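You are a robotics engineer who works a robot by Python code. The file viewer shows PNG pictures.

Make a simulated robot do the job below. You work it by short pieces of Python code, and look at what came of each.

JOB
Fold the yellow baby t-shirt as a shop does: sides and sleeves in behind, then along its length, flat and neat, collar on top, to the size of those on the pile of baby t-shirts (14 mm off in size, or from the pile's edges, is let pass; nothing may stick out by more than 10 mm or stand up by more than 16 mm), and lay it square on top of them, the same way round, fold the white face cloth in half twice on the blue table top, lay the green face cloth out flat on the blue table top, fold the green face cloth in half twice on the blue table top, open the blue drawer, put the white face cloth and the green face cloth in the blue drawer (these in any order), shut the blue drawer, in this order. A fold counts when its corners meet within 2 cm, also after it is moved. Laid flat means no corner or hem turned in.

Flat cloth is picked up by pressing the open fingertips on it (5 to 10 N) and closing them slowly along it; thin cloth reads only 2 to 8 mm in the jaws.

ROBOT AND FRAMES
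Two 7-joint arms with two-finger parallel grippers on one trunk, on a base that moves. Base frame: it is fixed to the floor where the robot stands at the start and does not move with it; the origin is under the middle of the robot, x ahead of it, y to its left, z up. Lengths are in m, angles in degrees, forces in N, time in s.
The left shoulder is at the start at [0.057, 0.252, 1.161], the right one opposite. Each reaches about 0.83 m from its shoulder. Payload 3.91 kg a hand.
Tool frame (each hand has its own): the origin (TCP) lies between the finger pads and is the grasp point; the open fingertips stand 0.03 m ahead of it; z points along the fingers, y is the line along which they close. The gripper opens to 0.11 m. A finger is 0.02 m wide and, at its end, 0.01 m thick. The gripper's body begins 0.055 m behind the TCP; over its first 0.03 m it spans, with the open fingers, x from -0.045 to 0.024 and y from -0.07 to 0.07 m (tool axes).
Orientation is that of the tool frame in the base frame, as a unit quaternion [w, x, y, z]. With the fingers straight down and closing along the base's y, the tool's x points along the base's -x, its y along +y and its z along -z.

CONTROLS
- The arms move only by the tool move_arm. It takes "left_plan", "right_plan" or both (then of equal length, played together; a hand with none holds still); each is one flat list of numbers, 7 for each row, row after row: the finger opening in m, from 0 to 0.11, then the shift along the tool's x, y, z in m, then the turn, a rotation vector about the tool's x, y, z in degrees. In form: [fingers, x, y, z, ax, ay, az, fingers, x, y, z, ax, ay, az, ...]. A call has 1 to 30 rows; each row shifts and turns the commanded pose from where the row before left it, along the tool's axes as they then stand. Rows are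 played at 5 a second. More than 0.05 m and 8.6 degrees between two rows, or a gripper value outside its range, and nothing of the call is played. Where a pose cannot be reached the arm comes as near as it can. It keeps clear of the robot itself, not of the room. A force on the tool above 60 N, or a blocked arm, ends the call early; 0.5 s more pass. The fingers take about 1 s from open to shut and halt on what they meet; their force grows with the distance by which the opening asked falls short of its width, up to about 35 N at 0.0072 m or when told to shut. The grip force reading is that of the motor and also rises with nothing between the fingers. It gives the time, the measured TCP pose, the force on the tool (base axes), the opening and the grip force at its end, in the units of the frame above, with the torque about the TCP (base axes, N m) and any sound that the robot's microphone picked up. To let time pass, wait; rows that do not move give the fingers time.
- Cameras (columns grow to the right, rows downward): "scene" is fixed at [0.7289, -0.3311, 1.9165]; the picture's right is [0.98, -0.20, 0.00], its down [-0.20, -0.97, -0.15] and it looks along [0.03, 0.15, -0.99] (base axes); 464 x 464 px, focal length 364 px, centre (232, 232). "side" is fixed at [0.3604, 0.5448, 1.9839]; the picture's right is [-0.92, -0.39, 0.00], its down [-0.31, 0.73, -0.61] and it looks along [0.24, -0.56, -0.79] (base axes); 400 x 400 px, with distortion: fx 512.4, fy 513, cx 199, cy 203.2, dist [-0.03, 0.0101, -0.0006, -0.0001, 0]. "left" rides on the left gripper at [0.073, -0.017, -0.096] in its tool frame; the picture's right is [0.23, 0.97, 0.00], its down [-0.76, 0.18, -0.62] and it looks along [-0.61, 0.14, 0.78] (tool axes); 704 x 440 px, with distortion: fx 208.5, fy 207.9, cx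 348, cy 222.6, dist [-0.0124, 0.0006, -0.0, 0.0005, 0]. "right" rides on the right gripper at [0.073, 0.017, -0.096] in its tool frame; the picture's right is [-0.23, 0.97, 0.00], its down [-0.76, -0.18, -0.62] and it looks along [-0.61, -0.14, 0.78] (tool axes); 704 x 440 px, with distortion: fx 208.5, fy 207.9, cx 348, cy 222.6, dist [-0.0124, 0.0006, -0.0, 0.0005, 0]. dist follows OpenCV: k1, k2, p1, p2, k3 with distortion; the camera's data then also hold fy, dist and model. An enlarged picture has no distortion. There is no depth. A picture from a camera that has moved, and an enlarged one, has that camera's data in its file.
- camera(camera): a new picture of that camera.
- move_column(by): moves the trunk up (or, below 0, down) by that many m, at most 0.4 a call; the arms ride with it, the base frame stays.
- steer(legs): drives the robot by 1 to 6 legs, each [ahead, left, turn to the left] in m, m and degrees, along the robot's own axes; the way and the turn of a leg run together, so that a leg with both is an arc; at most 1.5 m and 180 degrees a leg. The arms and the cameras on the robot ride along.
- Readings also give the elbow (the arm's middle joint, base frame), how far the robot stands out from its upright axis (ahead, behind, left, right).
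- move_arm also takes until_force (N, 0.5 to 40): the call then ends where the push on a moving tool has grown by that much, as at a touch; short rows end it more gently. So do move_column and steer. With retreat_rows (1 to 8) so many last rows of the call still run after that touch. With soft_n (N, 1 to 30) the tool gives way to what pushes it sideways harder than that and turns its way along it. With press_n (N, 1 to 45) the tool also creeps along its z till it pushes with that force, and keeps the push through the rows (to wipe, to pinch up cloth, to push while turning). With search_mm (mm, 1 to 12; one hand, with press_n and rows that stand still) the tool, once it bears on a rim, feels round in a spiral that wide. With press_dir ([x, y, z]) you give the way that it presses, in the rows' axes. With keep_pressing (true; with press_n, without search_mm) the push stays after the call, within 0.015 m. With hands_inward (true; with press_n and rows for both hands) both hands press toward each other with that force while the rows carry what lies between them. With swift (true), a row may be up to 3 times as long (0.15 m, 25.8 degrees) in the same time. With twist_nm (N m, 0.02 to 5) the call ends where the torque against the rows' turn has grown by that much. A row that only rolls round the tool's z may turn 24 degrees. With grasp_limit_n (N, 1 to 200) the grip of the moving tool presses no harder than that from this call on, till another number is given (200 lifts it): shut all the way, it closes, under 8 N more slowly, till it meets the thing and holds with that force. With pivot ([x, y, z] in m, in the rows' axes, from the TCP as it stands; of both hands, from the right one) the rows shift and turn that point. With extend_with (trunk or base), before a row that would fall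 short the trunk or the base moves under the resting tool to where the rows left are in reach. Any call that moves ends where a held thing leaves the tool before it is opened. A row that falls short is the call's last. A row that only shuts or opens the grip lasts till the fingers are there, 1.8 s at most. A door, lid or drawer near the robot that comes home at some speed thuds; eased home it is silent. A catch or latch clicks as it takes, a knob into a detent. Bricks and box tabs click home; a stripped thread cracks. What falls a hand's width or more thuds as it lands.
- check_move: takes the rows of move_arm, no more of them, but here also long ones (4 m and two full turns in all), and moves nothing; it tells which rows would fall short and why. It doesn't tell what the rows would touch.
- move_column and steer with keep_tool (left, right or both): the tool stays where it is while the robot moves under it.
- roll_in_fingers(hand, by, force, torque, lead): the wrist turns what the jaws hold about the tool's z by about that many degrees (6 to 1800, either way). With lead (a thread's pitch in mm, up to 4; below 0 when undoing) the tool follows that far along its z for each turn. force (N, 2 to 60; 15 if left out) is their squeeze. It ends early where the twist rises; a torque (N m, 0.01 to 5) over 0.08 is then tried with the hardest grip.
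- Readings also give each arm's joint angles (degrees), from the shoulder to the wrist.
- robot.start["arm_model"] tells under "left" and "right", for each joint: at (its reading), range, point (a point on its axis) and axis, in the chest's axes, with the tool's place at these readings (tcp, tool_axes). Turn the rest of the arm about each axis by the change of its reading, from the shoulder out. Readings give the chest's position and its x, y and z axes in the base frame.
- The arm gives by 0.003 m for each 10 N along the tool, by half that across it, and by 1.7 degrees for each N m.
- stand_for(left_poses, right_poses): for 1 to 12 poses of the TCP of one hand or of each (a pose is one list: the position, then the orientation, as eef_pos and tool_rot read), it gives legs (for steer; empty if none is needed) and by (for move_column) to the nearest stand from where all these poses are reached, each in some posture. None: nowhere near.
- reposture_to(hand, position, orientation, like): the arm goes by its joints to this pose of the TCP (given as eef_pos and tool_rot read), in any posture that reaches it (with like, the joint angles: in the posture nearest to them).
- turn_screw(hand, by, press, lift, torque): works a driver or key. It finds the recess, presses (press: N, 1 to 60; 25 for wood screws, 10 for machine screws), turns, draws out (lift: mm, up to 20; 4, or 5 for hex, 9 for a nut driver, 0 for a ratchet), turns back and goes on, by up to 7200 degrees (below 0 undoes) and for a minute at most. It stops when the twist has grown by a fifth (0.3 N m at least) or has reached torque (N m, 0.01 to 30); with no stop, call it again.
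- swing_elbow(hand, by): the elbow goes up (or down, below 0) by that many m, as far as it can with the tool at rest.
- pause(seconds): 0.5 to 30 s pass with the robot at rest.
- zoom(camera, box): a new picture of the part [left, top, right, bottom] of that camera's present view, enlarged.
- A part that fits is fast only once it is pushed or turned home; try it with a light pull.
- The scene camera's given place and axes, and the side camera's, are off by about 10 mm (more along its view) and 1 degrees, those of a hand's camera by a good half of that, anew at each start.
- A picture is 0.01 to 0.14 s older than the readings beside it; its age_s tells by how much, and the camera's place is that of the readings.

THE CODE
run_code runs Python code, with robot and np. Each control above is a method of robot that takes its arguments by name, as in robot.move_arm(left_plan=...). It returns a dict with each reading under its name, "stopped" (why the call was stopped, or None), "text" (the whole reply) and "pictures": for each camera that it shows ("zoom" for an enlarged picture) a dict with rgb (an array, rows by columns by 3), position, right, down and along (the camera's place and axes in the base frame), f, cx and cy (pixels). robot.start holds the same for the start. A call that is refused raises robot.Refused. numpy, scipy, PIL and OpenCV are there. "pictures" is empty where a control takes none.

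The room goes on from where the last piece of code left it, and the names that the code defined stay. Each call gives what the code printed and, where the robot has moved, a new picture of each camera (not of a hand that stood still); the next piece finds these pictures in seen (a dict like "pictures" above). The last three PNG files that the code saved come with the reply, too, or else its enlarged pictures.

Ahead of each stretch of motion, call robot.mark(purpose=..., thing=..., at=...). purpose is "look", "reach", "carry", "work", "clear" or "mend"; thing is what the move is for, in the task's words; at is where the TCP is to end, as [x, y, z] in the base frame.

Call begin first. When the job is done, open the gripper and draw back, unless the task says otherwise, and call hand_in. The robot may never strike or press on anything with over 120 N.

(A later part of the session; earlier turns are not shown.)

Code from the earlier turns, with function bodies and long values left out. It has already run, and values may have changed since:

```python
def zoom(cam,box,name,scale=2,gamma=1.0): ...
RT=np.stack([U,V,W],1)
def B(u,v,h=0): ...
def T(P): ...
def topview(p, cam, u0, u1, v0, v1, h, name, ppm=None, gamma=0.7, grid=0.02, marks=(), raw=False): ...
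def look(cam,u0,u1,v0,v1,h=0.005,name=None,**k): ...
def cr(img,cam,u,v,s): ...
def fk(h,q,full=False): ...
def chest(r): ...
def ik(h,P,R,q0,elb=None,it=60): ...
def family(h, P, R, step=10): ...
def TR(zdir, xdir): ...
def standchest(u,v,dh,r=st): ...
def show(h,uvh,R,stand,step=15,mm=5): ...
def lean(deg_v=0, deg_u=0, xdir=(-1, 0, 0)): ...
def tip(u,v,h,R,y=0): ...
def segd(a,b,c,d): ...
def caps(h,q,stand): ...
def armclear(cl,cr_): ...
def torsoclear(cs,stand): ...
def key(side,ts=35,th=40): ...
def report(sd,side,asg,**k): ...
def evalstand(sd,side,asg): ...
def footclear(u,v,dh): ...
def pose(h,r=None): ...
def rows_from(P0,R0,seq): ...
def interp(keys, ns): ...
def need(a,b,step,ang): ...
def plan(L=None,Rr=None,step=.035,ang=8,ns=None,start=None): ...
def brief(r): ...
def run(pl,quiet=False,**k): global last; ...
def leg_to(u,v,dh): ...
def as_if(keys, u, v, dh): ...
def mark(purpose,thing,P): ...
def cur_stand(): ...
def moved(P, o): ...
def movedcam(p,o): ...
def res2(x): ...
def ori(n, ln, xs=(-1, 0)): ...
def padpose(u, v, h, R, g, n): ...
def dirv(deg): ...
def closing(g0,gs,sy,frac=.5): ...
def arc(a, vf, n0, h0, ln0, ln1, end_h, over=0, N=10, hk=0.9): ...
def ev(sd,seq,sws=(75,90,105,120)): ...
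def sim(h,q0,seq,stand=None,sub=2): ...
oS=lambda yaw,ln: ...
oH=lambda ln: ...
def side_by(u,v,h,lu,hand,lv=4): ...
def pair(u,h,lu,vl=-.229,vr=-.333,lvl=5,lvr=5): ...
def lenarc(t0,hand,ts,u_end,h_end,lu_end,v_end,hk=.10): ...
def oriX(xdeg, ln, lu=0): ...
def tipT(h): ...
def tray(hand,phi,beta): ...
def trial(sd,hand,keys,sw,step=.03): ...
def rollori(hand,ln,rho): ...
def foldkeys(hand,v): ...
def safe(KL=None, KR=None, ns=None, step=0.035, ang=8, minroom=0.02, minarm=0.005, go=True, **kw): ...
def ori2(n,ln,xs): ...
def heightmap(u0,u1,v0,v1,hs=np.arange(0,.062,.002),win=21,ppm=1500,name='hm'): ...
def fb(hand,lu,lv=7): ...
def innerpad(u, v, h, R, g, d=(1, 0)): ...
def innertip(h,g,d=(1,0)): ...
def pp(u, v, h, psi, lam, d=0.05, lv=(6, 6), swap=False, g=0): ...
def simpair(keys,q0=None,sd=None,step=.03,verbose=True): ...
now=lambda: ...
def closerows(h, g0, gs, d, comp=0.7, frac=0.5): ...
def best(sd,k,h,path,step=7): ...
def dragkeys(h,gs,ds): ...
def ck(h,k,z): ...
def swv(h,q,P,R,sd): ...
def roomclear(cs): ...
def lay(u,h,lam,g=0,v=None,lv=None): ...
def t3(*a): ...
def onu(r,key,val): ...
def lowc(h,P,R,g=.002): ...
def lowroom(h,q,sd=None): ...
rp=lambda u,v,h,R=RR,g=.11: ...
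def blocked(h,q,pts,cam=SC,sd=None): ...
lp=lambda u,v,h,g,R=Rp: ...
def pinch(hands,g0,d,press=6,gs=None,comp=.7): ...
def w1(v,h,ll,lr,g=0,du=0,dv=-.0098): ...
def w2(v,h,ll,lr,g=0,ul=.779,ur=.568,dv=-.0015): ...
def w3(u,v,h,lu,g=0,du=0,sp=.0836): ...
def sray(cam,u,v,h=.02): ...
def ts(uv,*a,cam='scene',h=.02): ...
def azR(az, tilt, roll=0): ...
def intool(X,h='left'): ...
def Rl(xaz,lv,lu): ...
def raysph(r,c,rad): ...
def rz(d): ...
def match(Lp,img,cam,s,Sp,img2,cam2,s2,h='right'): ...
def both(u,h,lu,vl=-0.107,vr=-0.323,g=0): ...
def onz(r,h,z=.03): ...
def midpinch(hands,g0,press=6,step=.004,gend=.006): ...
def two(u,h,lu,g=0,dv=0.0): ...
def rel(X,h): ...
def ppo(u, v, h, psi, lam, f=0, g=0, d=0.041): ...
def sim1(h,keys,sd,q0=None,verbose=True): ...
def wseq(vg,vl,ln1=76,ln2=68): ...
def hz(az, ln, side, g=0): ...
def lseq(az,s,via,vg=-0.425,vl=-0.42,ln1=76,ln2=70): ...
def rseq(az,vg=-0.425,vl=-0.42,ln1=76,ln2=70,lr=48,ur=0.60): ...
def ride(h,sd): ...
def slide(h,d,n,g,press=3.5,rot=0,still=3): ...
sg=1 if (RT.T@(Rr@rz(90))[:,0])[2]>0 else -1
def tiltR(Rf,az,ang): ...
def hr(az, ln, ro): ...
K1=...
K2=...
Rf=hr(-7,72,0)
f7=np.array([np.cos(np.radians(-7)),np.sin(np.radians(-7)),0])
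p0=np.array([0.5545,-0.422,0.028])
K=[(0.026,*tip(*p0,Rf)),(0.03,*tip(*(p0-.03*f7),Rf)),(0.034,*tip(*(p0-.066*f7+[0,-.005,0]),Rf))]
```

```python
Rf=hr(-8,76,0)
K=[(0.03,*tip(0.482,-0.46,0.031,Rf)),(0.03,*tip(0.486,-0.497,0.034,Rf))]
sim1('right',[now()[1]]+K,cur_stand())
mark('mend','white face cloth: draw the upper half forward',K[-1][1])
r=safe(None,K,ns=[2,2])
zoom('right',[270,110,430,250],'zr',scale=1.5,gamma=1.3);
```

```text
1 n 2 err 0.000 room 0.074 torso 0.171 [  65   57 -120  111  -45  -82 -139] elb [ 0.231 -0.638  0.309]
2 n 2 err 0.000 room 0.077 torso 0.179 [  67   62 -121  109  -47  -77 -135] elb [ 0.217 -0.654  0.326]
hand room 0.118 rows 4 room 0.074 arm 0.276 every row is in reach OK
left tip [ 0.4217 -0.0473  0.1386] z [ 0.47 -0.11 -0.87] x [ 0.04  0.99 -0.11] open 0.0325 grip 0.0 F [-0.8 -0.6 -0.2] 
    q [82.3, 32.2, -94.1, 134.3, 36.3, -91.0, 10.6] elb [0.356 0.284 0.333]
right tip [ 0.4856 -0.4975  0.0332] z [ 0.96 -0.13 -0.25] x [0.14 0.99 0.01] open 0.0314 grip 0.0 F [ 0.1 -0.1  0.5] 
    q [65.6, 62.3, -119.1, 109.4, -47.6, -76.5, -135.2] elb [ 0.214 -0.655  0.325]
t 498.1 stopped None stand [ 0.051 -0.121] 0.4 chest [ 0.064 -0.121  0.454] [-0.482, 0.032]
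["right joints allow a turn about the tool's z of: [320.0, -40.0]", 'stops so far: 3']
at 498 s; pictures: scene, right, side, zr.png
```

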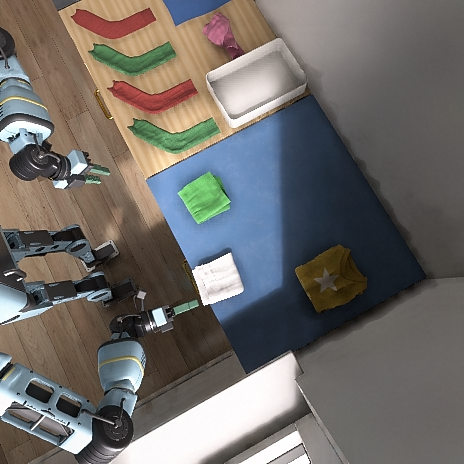

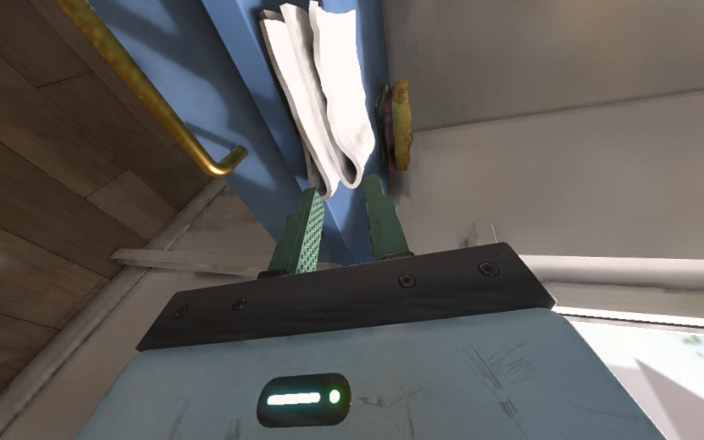

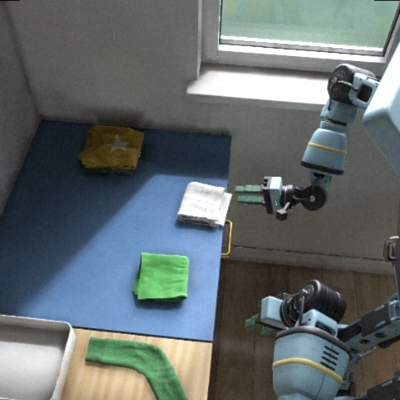

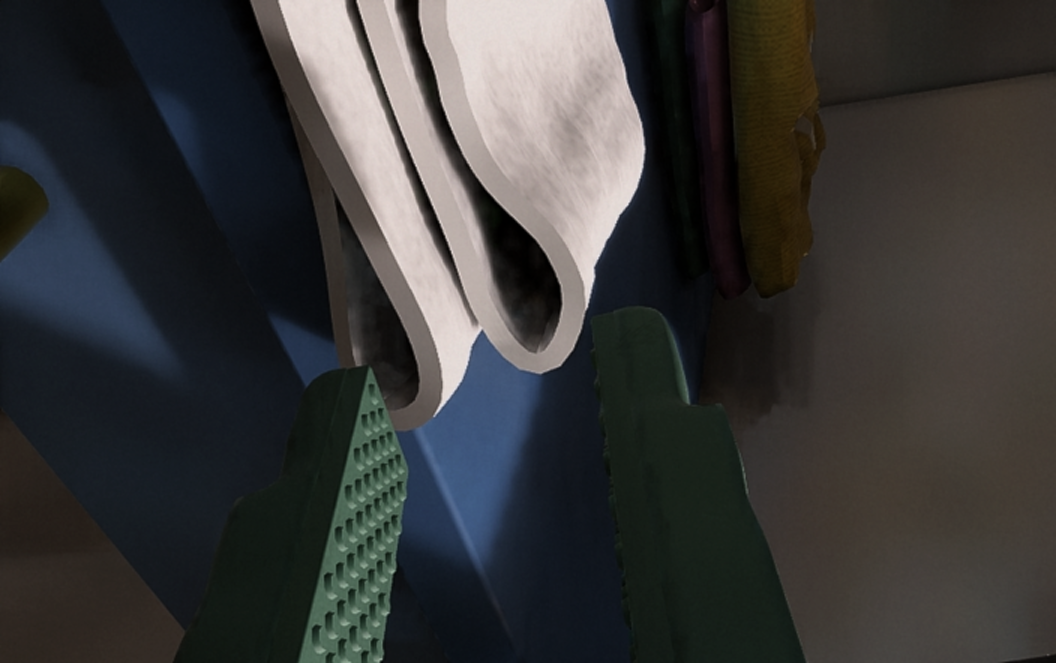

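```python
Rf=hr(-4,84,0)
K=[(0.024,*tip(0.487,-0.45,0.035,hr(-6,80,0))),(0.02,*tip(0.508,-0.416,0.035,Rf))]
sim1('right',[now()[1]]+K+[(0,*tip(0.547,-0.416,0.028,Rf)),(0,*tip(0.55,-0.416,0.055,hr(-4,104,0)))],cur_stand())
mark('mend','white face cloth: draw the top corner forward',K[-1][1])
r=safe(None,K,ns=[2,3])
zoom('right',[280,120,420,240],'zr',scale=1.5,gamma=1.3);
look('scene',0.48,0.58,-0.46,-0.36,h=0.025,name='a1',gamma=1.2,grid=.01);
```

```text
1 n 2 err 0.000 room 0.070 torso 0.172 [  63   56 -119  109  -50  -83 -138] elb [ 0.232 -0.633  0.3  ]
2 n 2 err 0.000 room 0.071 torso 0.161 [  63   50 -118  104  -52  -85 -138] elb [ 0.251 -0.61   0.282]
3 n 2 err 0.000 room 0.079 torso 0.155 [  65   47 -116   97  -49  -80 -136] elb [ 0.266 -0.598  0.28 ]
4 n 3 err 0.000 room 0.084 torso 0.142 [  60   41 -115   85  -63  -93 -129] elb [ 0.268 -0.57   0.251]
hand room 0.093 rows 5 room 0.070 arm 0.262 every row is in reach OK
left tip [ 0.4215 -0.0474  0.1387] z [ 0.47 -0.11 -0.87] x [ 0.04  0.99 -0.11] open 0.0325 grip 0.1 F [-1.3 -0.4 -0.1] 
    q [82.4, 32.2, -94.0, 134.4, 36.3, -91.1, 10.6] elb [0.356 0.284 0.333]
right tip [ 0.5083 -0.4166  0.0357] z [ 0.99 -0.07 -0.1 ] x [ 0.07  1.   -0.  ] open 0.0216 grip 0.1 F [ 0.1 -0.   0.3] 
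    q [63.5, 49.7, -118.1, 103.8, -51.7, -85.0, -138.2] elb [ 0.253 -0.609  0.282]
t 500.0 stopped None stand [ 0.051 -0.121] 0.4 chest [ 0.064 -0.121  0.453] [-0.482, 0.032]
["right joints allow a turn about the tool's z of: [320.0, -40.0]", 'stops so far: 3']
at 500 s; pictures: scene, right, side, zr.png, a1.png
```

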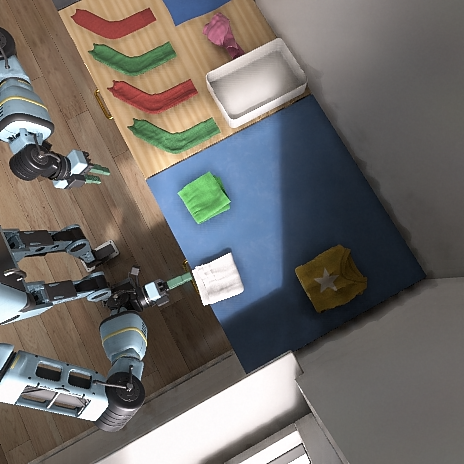

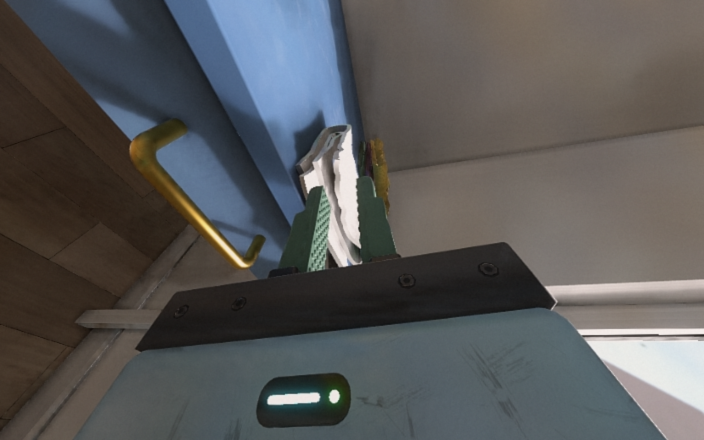

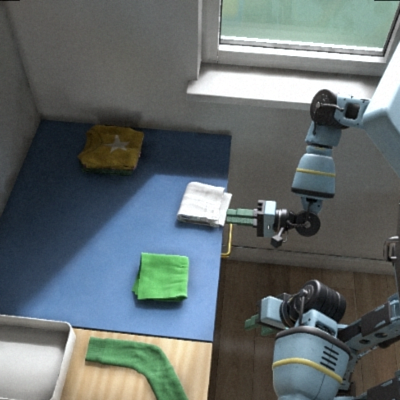

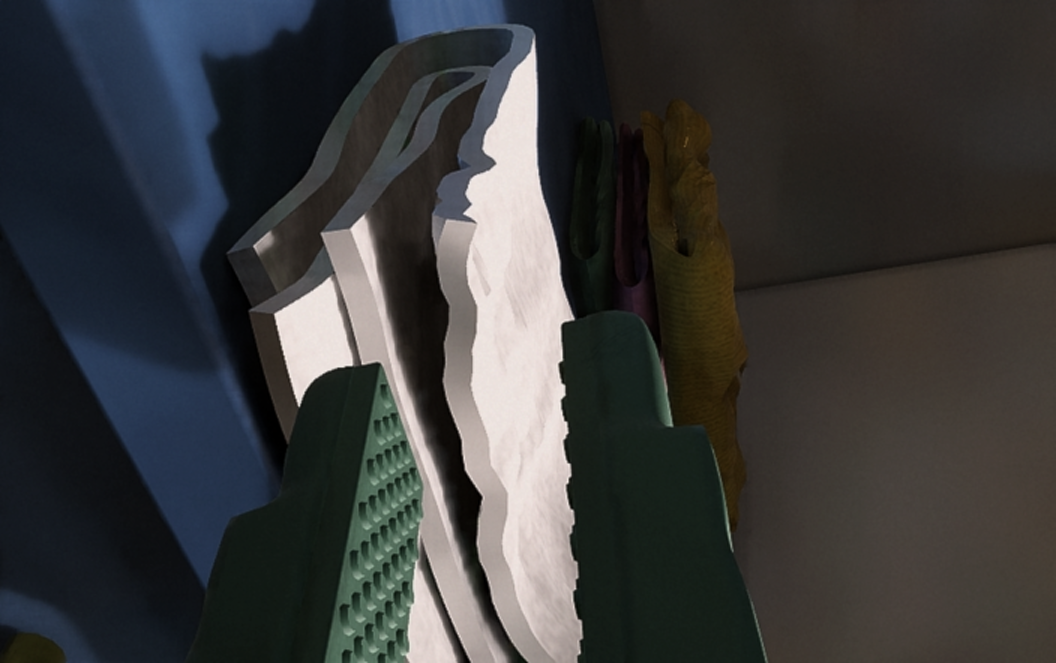

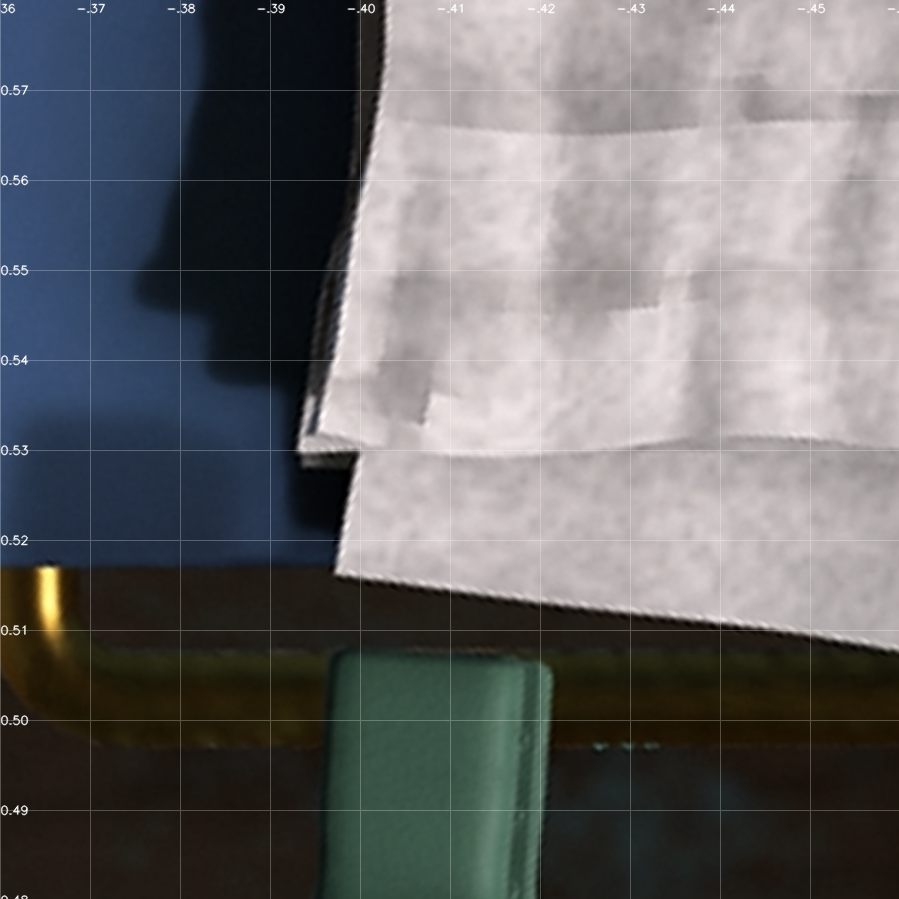

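```python
for n,p,u in(('D',(240,252),.529),('C',(263,313),.516),('B',(337,233),.531),('A',(458,222),.533),('A under',(446,300),.531),('A under',(447,380),.531),('A under',(465,440),.531),('A under',(480,500),.531),('B top',(380,310),.53),('B top',(405,400),.529),('B top',(435,500),.528)):
    X=onu(cr('zr','right',*p,1.5),'u',u);print(n,X,intool(X,'right'))
print(onz(cr('zr','right',381,364,1.5),'right'),onz(cr('zr','right',562,324,1.5),'right'))
```

```text
D [ 0.529  -0.3981  0.0018] [ 0.02   -0.0317  0.0526]
C [ 0.516  -0.4009  0.0074] [ 0.0163 -0.0274  0.0394]
B [ 0.531  -0.3988  0.0153] [ 0.0194 -0.0181  0.0533]
A [ 0.533  -0.4013  0.0315] [ 0.0169 -0.0018  0.0539]
A under [ 0.531  -0.4114  0.0273] [ 0.0067 -0.0061  0.053 ]
A under [ 0.531  -0.4244  0.0239] [-0.0062 -0.0095  0.0542]
A under [ 0.531  -0.4356  0.0237] [-0.0174 -0.0097  0.055 ]
A under [ 0.531  -0.4478  0.0231] [-0.0296 -0.0102  0.0559]
B top [ 0.53   -0.4107  0.0178] [ 0.0074 -0.0157  0.0529]
B top [ 0.529  -0.4255  0.0173] [-0.0074 -0.0163  0.053 ]
B top [ 0.528  -0.4443  0.0169] [-0.0262 -0.0167  0.0533]
[ 0.0105 -0.0125  0.03  ] [0.0108 0.0104 0.03  ]
at 500 s; pictures: none, as the robot has not moved
```

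```python
Re=hr(-4,78,0)
K=[(0.022,*tip(0.522,-0.402,0.0392,Re)),(0.022,*tip(0.541,-0.404,0.0352,Re)),(0.022,*tip(0.552,-0.411,0.0325,Re)),(0.0,*tip(0.552,-0.412,0.027,Re))]
mark('mend','white face cloth: take the top corner',K[-1][1])
r=safe(None,K,ns=[2,3,2,3])
zoom('right',[280,120,420,240],'zr',scale=1.5,gamma=1.3);
```

```text
hand room 0.052 rows 10 room 0.053 arm 0.242 every row is in reach OK
left tip [ 0.4216 -0.0475  0.1387] z [ 0.47 -0.11 -0.87] x [ 0.04  0.99 -0.11] open 0.0325 grip 0.0 F [-1.  -0.5  0.6] 
    q [82.3, 32.2, -94.1, 134.4, 36.3, -91.0, 10.6] elb [0.356 0.284 0.333]
right tip [ 0.552  -0.4116  0.0269] z [ 0.98 -0.07 -0.21] x [0.07 1.   0.  ] open 0.0 grip 27.3 F [0.2 0.2 0.4] 
    q [68.0, 48.0, -116.5, 100.9, -42.2, -75.9, -139.6] elb [ 0.271 -0.602  0.293]
t 502.3 stopped None stand [ 0.051 -0.121] 0.4 chest [ 0.064 -0.121  0.454] [-0.482, 0.032]
["right joints allow a turn about the tool's z of: [360.0, -50.0]", 'stops so far: 3']
at 502 s; pictures: scene, right, side, zr.png
```

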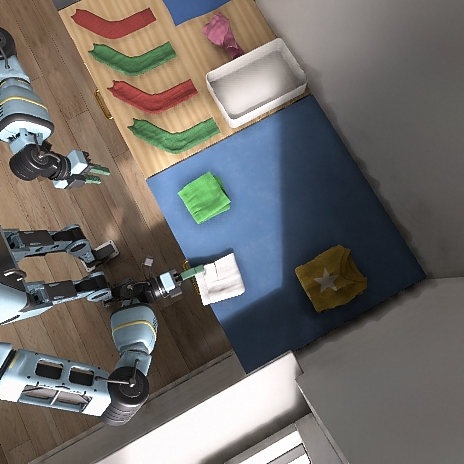

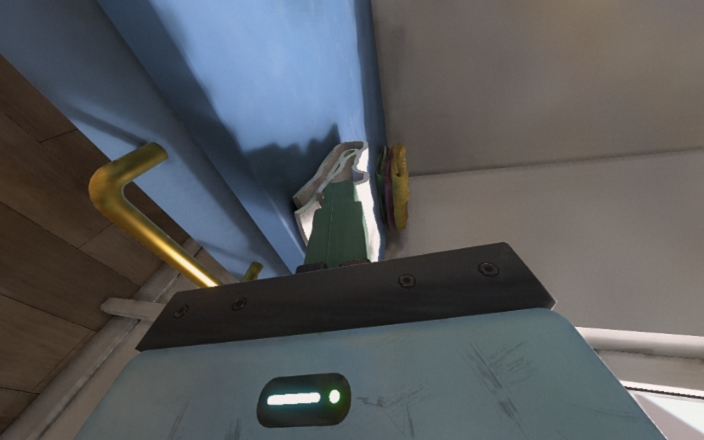

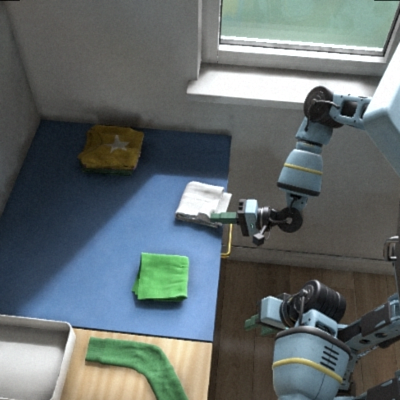

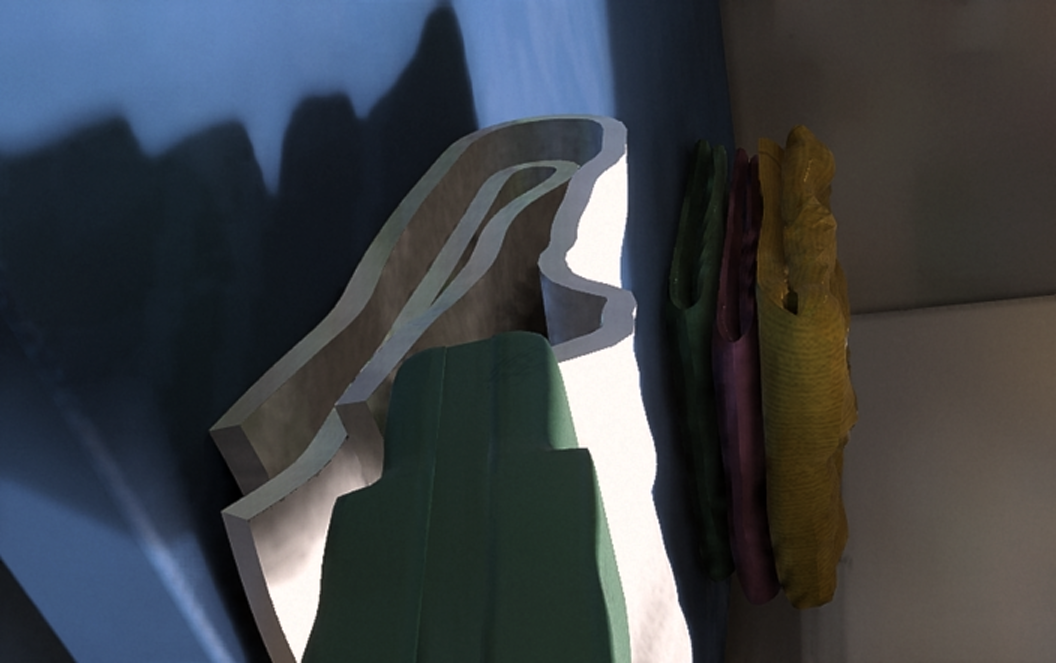

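```python
K=[(0.0,*tip(0.535,-0.411,0.028,Re)),(0.024,*tip(0.512,-0.410,0.034,Re))]
mark('clear','white face cloth',K[-1][1])
r=safe(None,K,ns=[2,3])
zoom('right',[280,120,420,240],'zr',scale=1.5,gamma=1.3);
look('scene',0.50,0.66,-0.54,-0.38,h=0.018,name='a1',gamma=1.2,grid=.01);
look('side',0.50,0.66,-0.54,-0.38,h=0.018,name='a2',gamma=1.2,grid=.01);
```

```text
hand room 0.061 rows 5 room 0.061 arm 0.252 every row is in reach OK
left tip [ 0.4216 -0.0474  0.1386] z [ 0.47 -0.11 -0.87] x [ 0.04  0.99 -0.11] open 0.0325 grip 0.1 F [-1.2 -0.7  0.5] 
    q [82.3, 32.2, -94.1, 134.4, 36.3, -91.0, 10.6] elb [0.356 0.284 0.333]
right tip [ 0.5114 -0.4103  0.0337] z [ 0.98 -0.07 -0.21] x [ 0.07  1.   -0.  ] open 0.0244 grip 0.0 F [-0.1  0.1  0.2] 
    q [65.7, 50.9, -117.5, 107.7, -45.1, -80.7, -141.6] elb [ 0.255 -0.614  0.293]
t 503.9 stopped None stand [ 0.051 -0.121] 0.4 chest [ 0.064 -0.121  0.454] [-0.482, 0.032]
["right joints allow a turn about the tool's z of: [360.0, -40.0]", 'stops so far: 3']
at 504 s; pictures: scene, right, side, zr.png, a1.png, a2.png
```

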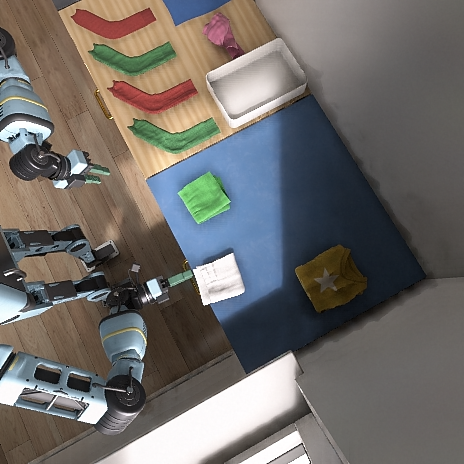

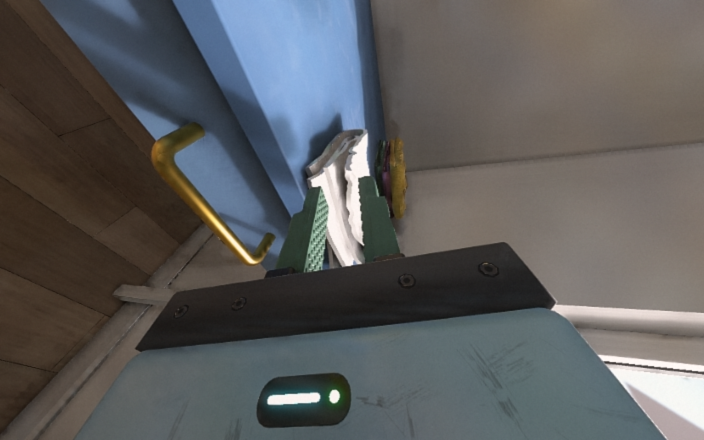

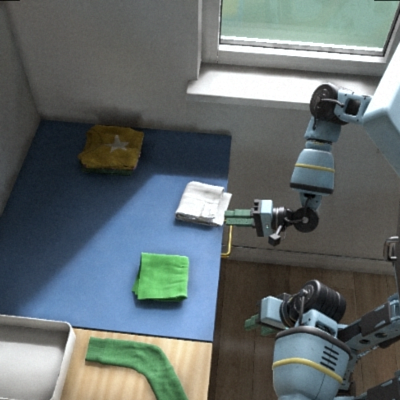

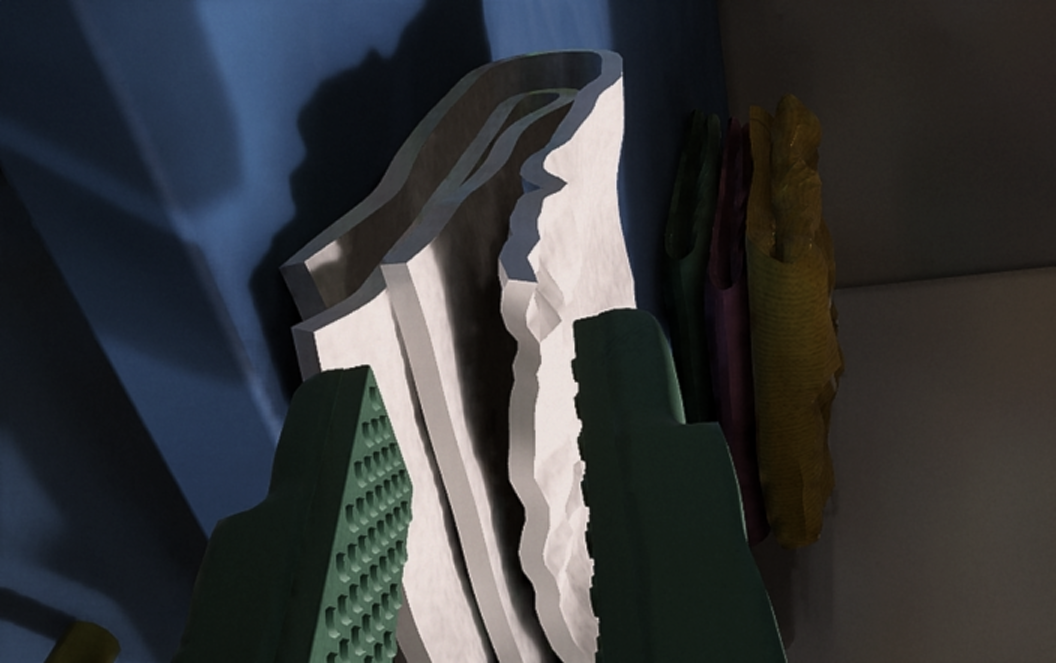

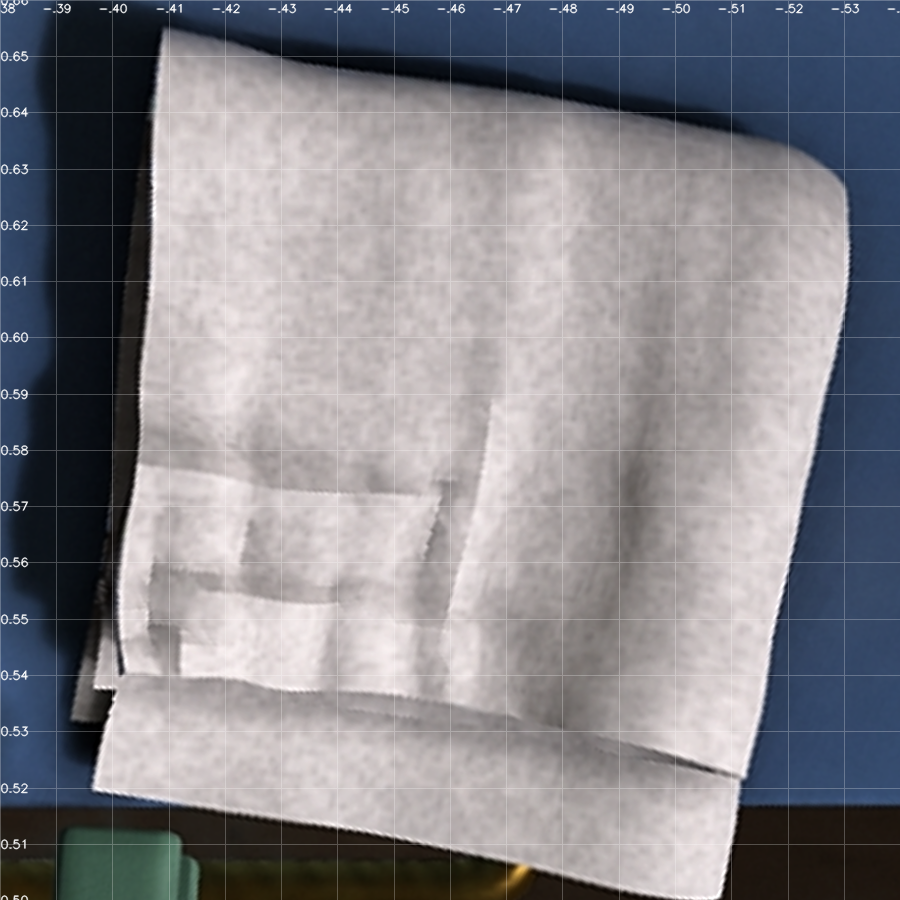

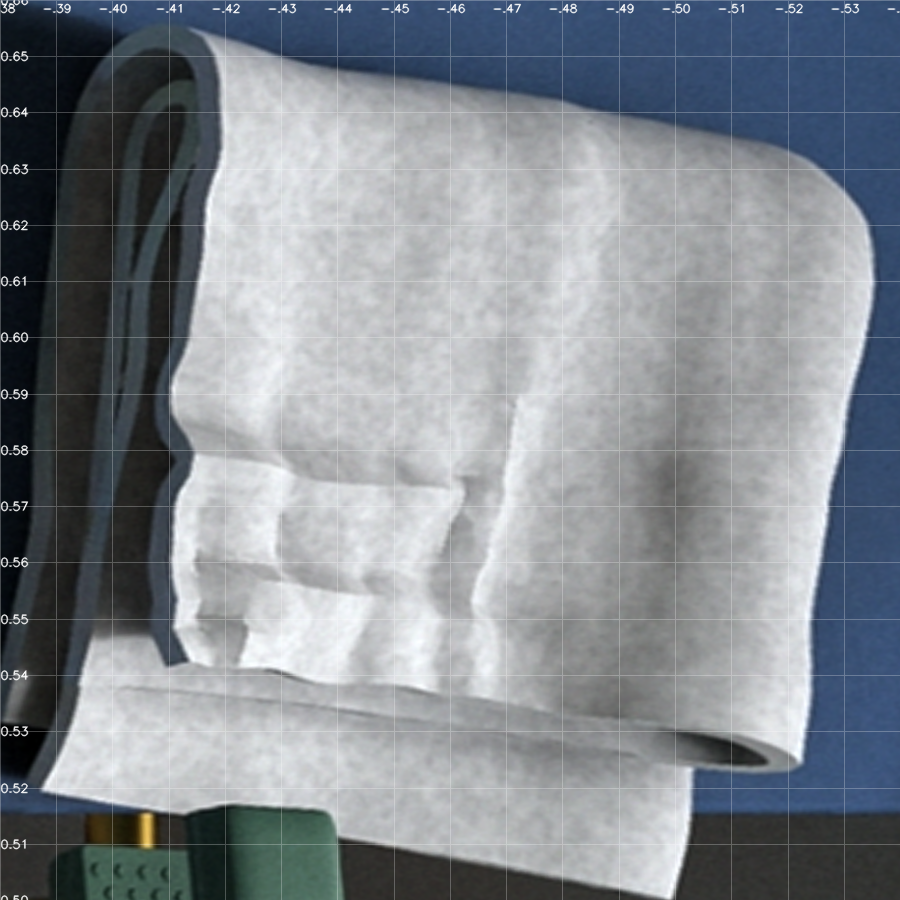

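```python
for n,p,u in(('D',(293,265),.533),('C',(304,328),.5205),('B',(395,265),.5385),('A',(518,283),.541),('A under',(502,310),.541),('A under',(516,345),.541),('A under',(510,430),.540),('A under',(522,510),.539),('B top',(420,320),.538),('B top',(440,400),.537),('B top',(465,500),.535),('A left under',(500,262),.549),('A left under',(513,215),.565),('B left top',(430,240),.548)):
    X=onu(cr('zr','right',*p,1.5),'u',u);print(n,X)
for az in(-15,-22,-30):
    Re=hr(az,68,0);print(az);sim1('right',[now()[1],(0.024,*tip(0.53,-0.398,0.04,Re)),(0.024,*tip(0.56,-0.414,0.03,Re)),(0,*tip(0.565,-0.422,0.066,hr(az,104,-22)))],cur_stand());
```

```text
D [ 0.533  -0.3966  0.0021]
C [ 0.5205 -0.3996  0.0069]
B [ 0.5385 -0.4014  0.0146]
A [ 0.541  -0.408   0.0311]
A under [ 0.541  -0.4121  0.0276]
A under [ 0.541  -0.4183  0.0283]
A under [ 0.54   -0.4333  0.0238]
A under [ 0.539  -0.4494  0.0221]
B top [ 0.538  -0.4105  0.0158]
B top [ 0.537  -0.4243  0.0151]
B top [ 0.535  -0.4432  0.0145]
A left under [ 0.549  -0.4085  0.0266]
A left under [ 0.565  -0.4089  0.0255]
B left top [ 0.548  -0.403   0.0171]
-15
1 n 2 err 0.000 room 0.084 torso 0.155 [  68   47 -110  111  -24  -85 -150] elb [ 0.277 -0.597  0.293]
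2 n 2 err 0.000 room 0.093 torso 0.155 [  69   47 -110  105  -23  -79 -149] elb [ 0.282 -0.595  0.296]
3 n 6 err 0.000 room 0.095 torso 0.132 [  65   36 -118   84  -50 -102 -155] elb [ 0.294 -0.547  0.255]
-22
1 n 3 err 0.000 room 0.082 torso 0.148 [  66   44 -107  110  -20  -92 -150] elb [ 0.284 -0.581  0.28 ]
2 n 2 err 0.000 room 0.097 torso 0.148 [  67   43 -106  104  -19  -86 -149] elb [ 0.288 -0.581  0.284]
3 n 6 err 0.000 room 0.102 torso 0.125 [  65   33 -118   83  -44 -107 -157] elb [ 0.302 -0.529  0.249]
-30
1 n 4 err 0.000 room 0.082 torso 0.140 [  64   40 -103  107  -16  -99 -150] elb [ 0.29  -0.562  0.265]
2 n 2 err 0.000 room 0.107 torso 0.140 [  65   40 -102  101  -15  -93 -149] elb [ 0.294 -0.562  0.27 ]
3 n 6 err 0.000 room 0.089 torso 0.116 [  65   29 -116   80  -37 -112 -159] elb [ 0.31  -0.509  0.243]
at 504 s; pictures: none, as the robot has not moved
```

```python
Re=hr(-20,70,0)
K=[(0.026,*tip(0.532,-0.405,0.037,Re)),(0.026,*tip(0.546,-0.4105,0.035,Re)),(0.026,*tip(0.565,-0.4195,0.0325,Re))]
mark('mend','white face cloth: take the top corner',K[-1][1])
r=safe(None,K,ns=[3,2,3])
zoom('right',[280,120,420,240],'zr',scale=1.5,gamma=1.3);
```

```text
hand room 0.040 rows 8 room 0.049 arm 0.216 every row is in reach OK
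left tip [ 0.4216 -0.0474  0.1387] z [ 0.47 -0.11 -0.87] x [ 0.04  0.99 -0.11] open 0.0325 grip 0.1 F [-1.2 -0.8  0.6] 
    q [82.4, 32.2, -94.0, 134.5, 36.4, -91.2, 10.6] elb [0.357 0.284 0.333]
right tip [ 0.5652 -0.4195  0.0323] z [ 0.88 -0.32 -0.35] x [0.35 0.94 0.01] open 0.0244 grip 0.0 F [-0.2  0.5  0.4] 
    q [68.6, 44.4, -108.1, 103.2, -20.8, -83.9, -147.6] elb [ 0.287 -0.585  0.288]
t 505.9 stopped None stand [ 0.051 -0.121] 0.4 chest [ 0.065 -0.121  0.453] [-0.482, 0.032]
["right joints allow a turn about the tool's z of: [360.0, -50.0]", 'stops so far: 3']
at 506 s; pictures: scene, right, side, zr.png
```

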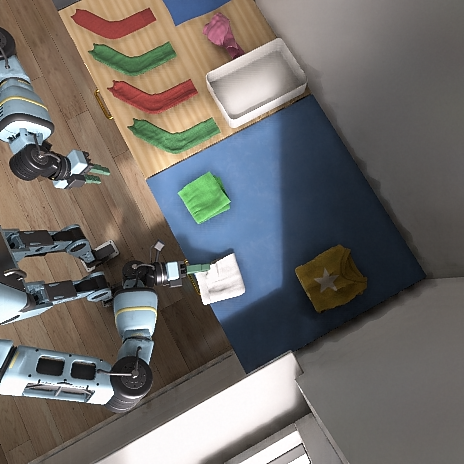

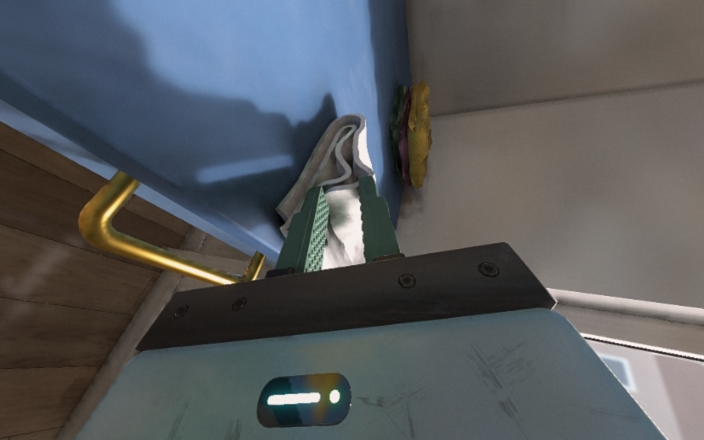

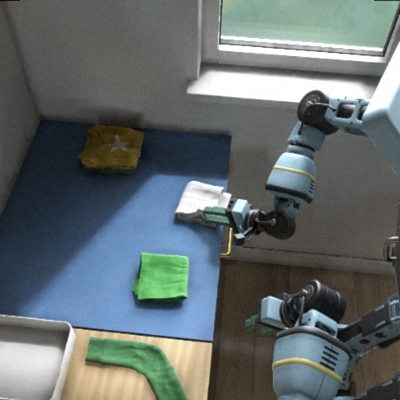

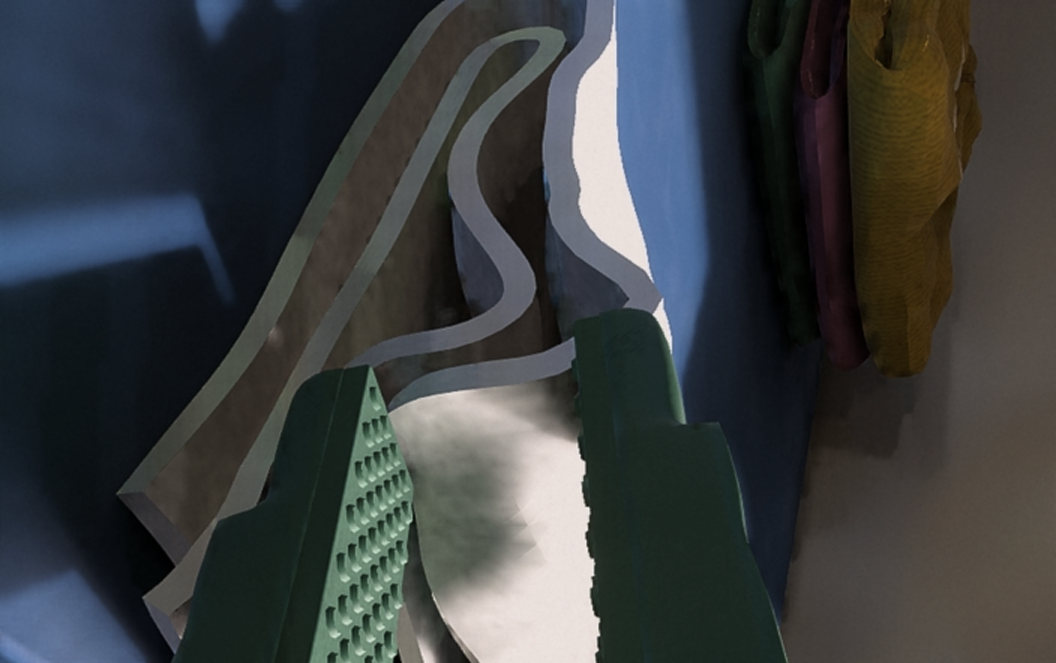

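```python
K=[(0.026,*tip(0.545,-0.41,0.033,Re)),(0.026,*tip(0.512,-0.402,0.036,hr(-14,74,0)))]
mark('clear','white face cloth',K[-1][1])
r=safe(None,K,ns=[3,3])
zoom('right',[270,110,420,240],'zr',scale=1.5,gamma=1.3);
look('scene',0.50,0.68,-0.55,-0.37,h=0.018,name='a1',gamma=1.2,grid=.01);
look('side',0.50,0.68,-0.55,-0.37,h=0.018,name='a2',gamma=1.2,grid=.01);
```

```text
hand room 0.045 rows 6 room 0.053 arm 0.221 every row is in reach OK
left tip [ 0.4216 -0.0474  0.1386] z [ 0.47 -0.11 -0.87] x [ 0.04  0.99 -0.11] open 0.0325 grip 0.0 F [-1.2 -0.9  0.3] 
    q [82.4, 32.2, -94.0, 134.5, 36.4, -91.2, 10.6] elb [0.357 0.284 0.333]
right tip [ 0.5122 -0.4024  0.0363] z [ 0.93 -0.23 -0.27] x [ 0.24  0.97 -0.  ] open 0.0244 grip 0.0 F [ 0.3  0.  -0.1] 
    q [65.2, 46.7, -113.1, 110.1, -33.0, -89.3, -146.6] elb [ 0.269 -0.596  0.281]
t 507.7 stopped None stand [ 0.051 -0.121] 0.4 chest [ 0.065 -0.121  0.453] [-0.482, 0.032]
["right joints allow a turn about the tool's z of: [360.0, -40.0]", 'stops so far: 3']
at 508 s; pictures: scene, right, side, zr.png, a1.png, a2.png
```

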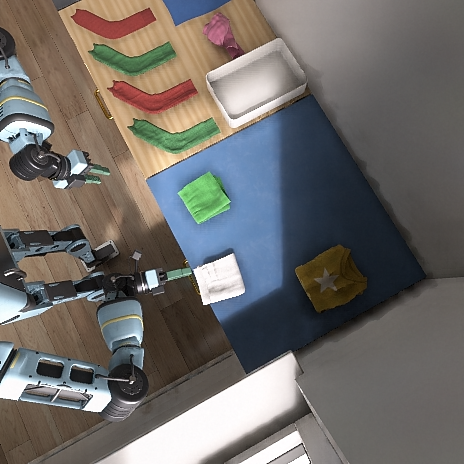

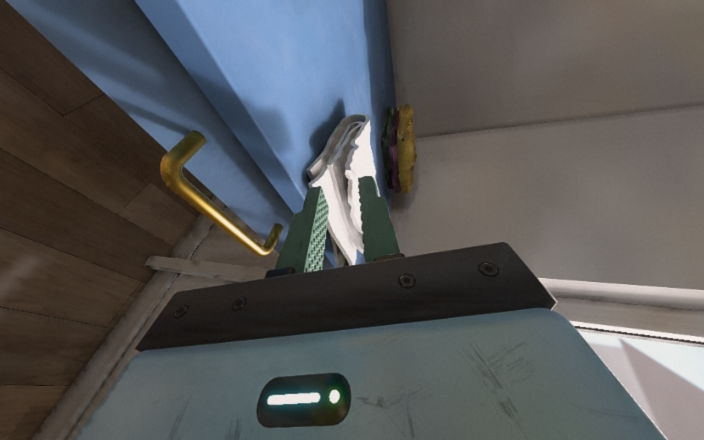

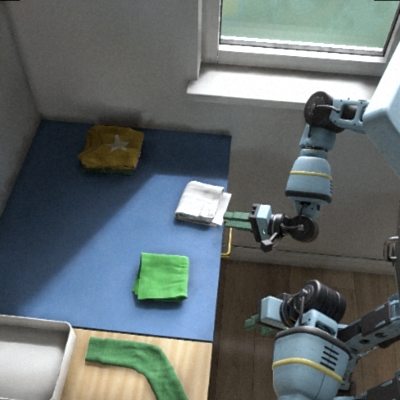

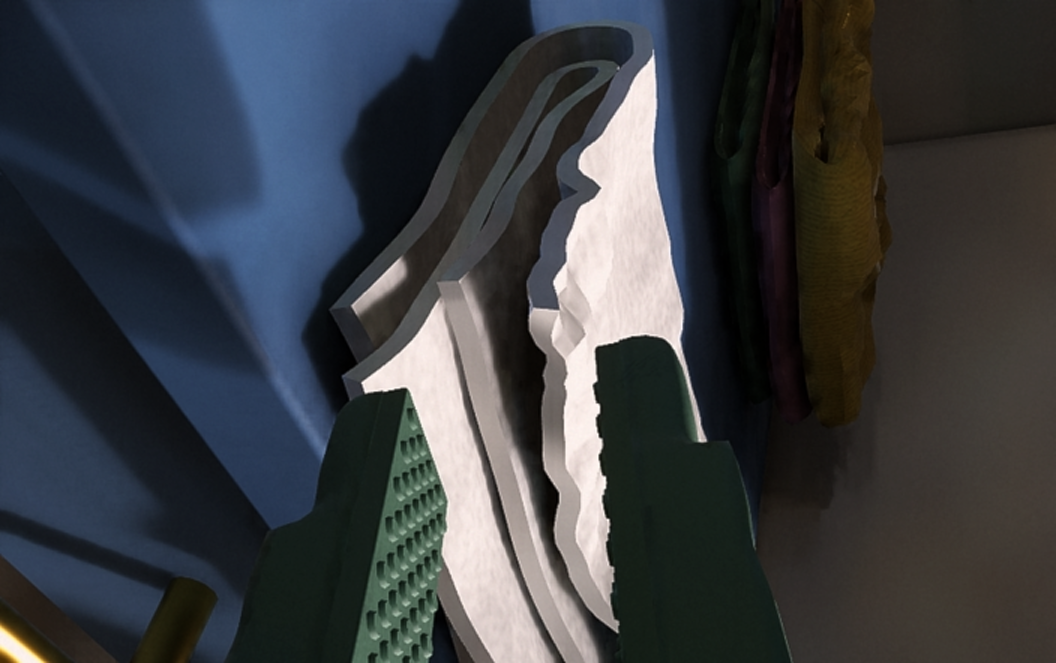

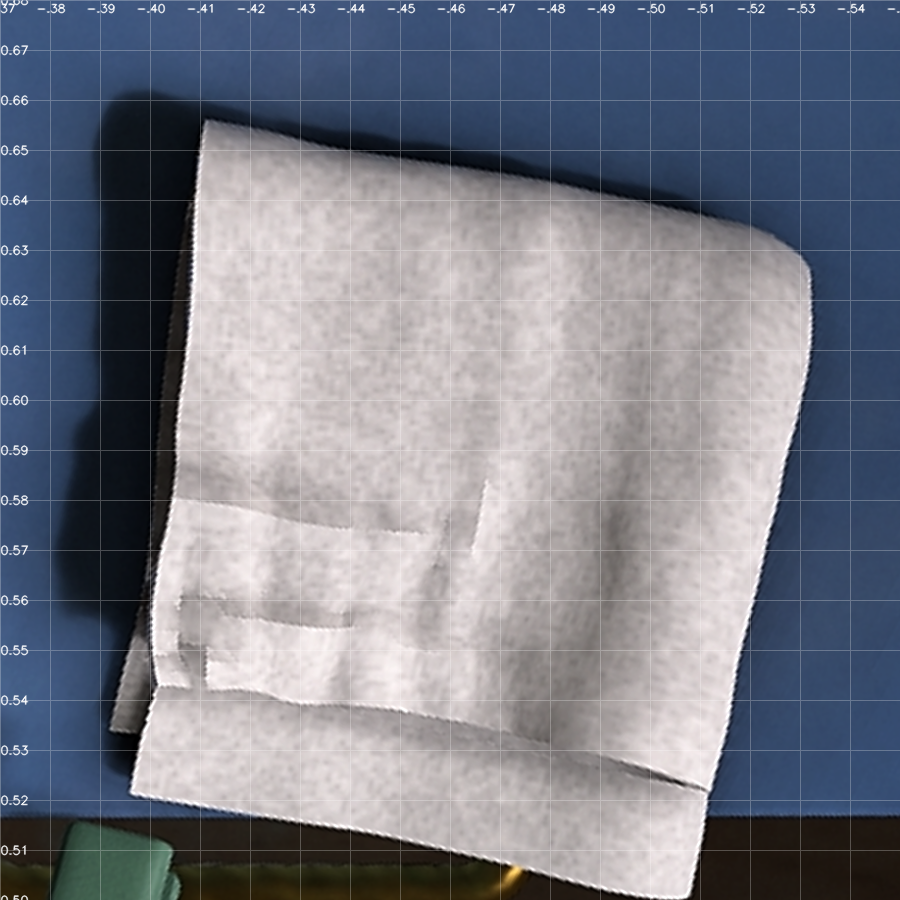

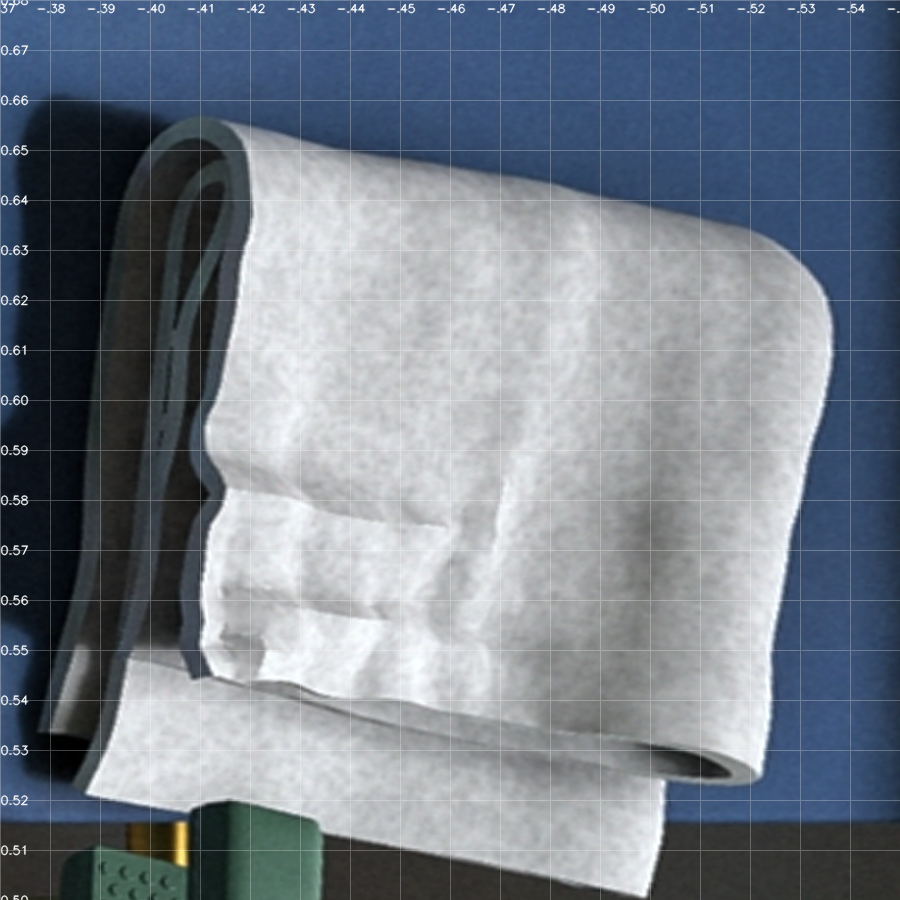

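```python
Re=hr(-10,60,0);g=0.044
K=[innerpad(0.512,-0.45,0.035,hr(-10,66,0),0.036),innerpad(0.522,-0.4645,0.024,Re,g),innerpad(0.5315,-0.4665,0.014,Re,g)]
sim1('right',[now()[1]]+K,cur_stand())
mark('mend','white face cloth: take the lower half by its end',K[-1][1])
r=safe(None,K,ns=[3,2,2])
if r is not None and not r['stopped']:
    r=safe(None,[innerpad(0.5315,-0.4665,0.002,Re,g)],ns=[4],until_force=2.0)
    print(innertip('right',g))
zoom('right',[280,110,440,250],'zr',scale=1.5,gamma=1.3);
look('scene',0.47,0.60,-0.52,-0.39,h=0.008,name='a1',gamma=1.2,grid=.01);
```

```text
1 n 2 err 0.000 room 0.079 torso 0.166 [  68   56 -116  112  -31  -75 -145] elb [ 0.244 -0.634  0.315]
2 n 1 err 0.000 room 0.088 torso 0.176 [  71   58 -116  111  -25  -68 -147] elb [ 0.243 -0.64   0.326]
3 n 1 err 0.000 room 0.086 torso 0.173 [  70   57 -116  107  -25  -66 -146] elb [ 0.248 -0.635  0.321]
hand room 0.074 rows 7 room 0.069 arm 0.245 every row is in reach OK
left tip [ 0.4216 -0.0474  0.1386] z [ 0.47 -0.11 -0.87] x [ 0.04  0.99 -0.11] open 0.0325 grip 0.0 F [-1.2 -1.   0.2] 
    q [82.4, 32.2, -94.0, 134.5, 36.4, -91.2, 10.6] elb [0.357 0.284 0.333]
right tip [ 0.5203 -0.4639 -0.0052] z [ 0.85 -0.15 -0.5 ] x [ 0.17  0.98 -0.  ] open 0.0445 grip 0.0 F [-0.  -0.1  0.4] 
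    q [69.6, 56.5, -114.6, 107.5, -24.8, -66.2, -146.1] elb [ 0.247 -0.636  0.319]
t 509.5 stopped None stand [ 0.051 -0.121] 0.4 chest [ 0.065 -0.121  0.453] [-0.482, 0.032]
["right joints allow a turn about the tool's z of: [360.0, -40.0]", 'stops so far: 3']
hand room 0.068 rows 4 room 0.064 arm 0.296 every row is in reach OK
left tip [ 0.4214 -0.0473  0.1386] z [ 0.47 -0.11 -0.87] x [ 0.04  0.99 -0.11] open 0.0325 grip 0.1 F [-1.1 -0.9  0.2] 
    q [82.4, 32.2, -94.0, 134.5, 36.4, -91.2, 10.6] elb [0.357 0.284 0.333]
right tip [ 0.52   -0.4641 -0.0114] z [ 0.86 -0.15 -0.49] x [ 0.17  0.98 -0.  ] open 0.0445 grip 1.4 F [-0.1  0.   1.8] 
    q [68.9, 55.8, -114.6, 106.2, -25.4, -66.1, -145.2] elb [ 0.248 -0.632  0.315]
t 510.8 stopped stopped in row 4 (right hand): the force on the tool changed by as much as was asked; the commanded pose now lies on the row's line, as far along as the tool got stand [ 0.051 -0.121] 0.4 chest [ 0.064 -0.121  0.453] [-0.482, 0.032]
["right joints allow a turn about the tool's z of: [360.0, -40.0]", 'stops so far: 3', "stopped in row 4 (right hand): the force on the tool changed by as much as was asked; the commanded pose now lies on the row's line, as far along as the tool got"]
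[ 0.5307 -0.4659  0.0077]
at 511 s; pictures: scene, right, side, zr.png, a1.png
```

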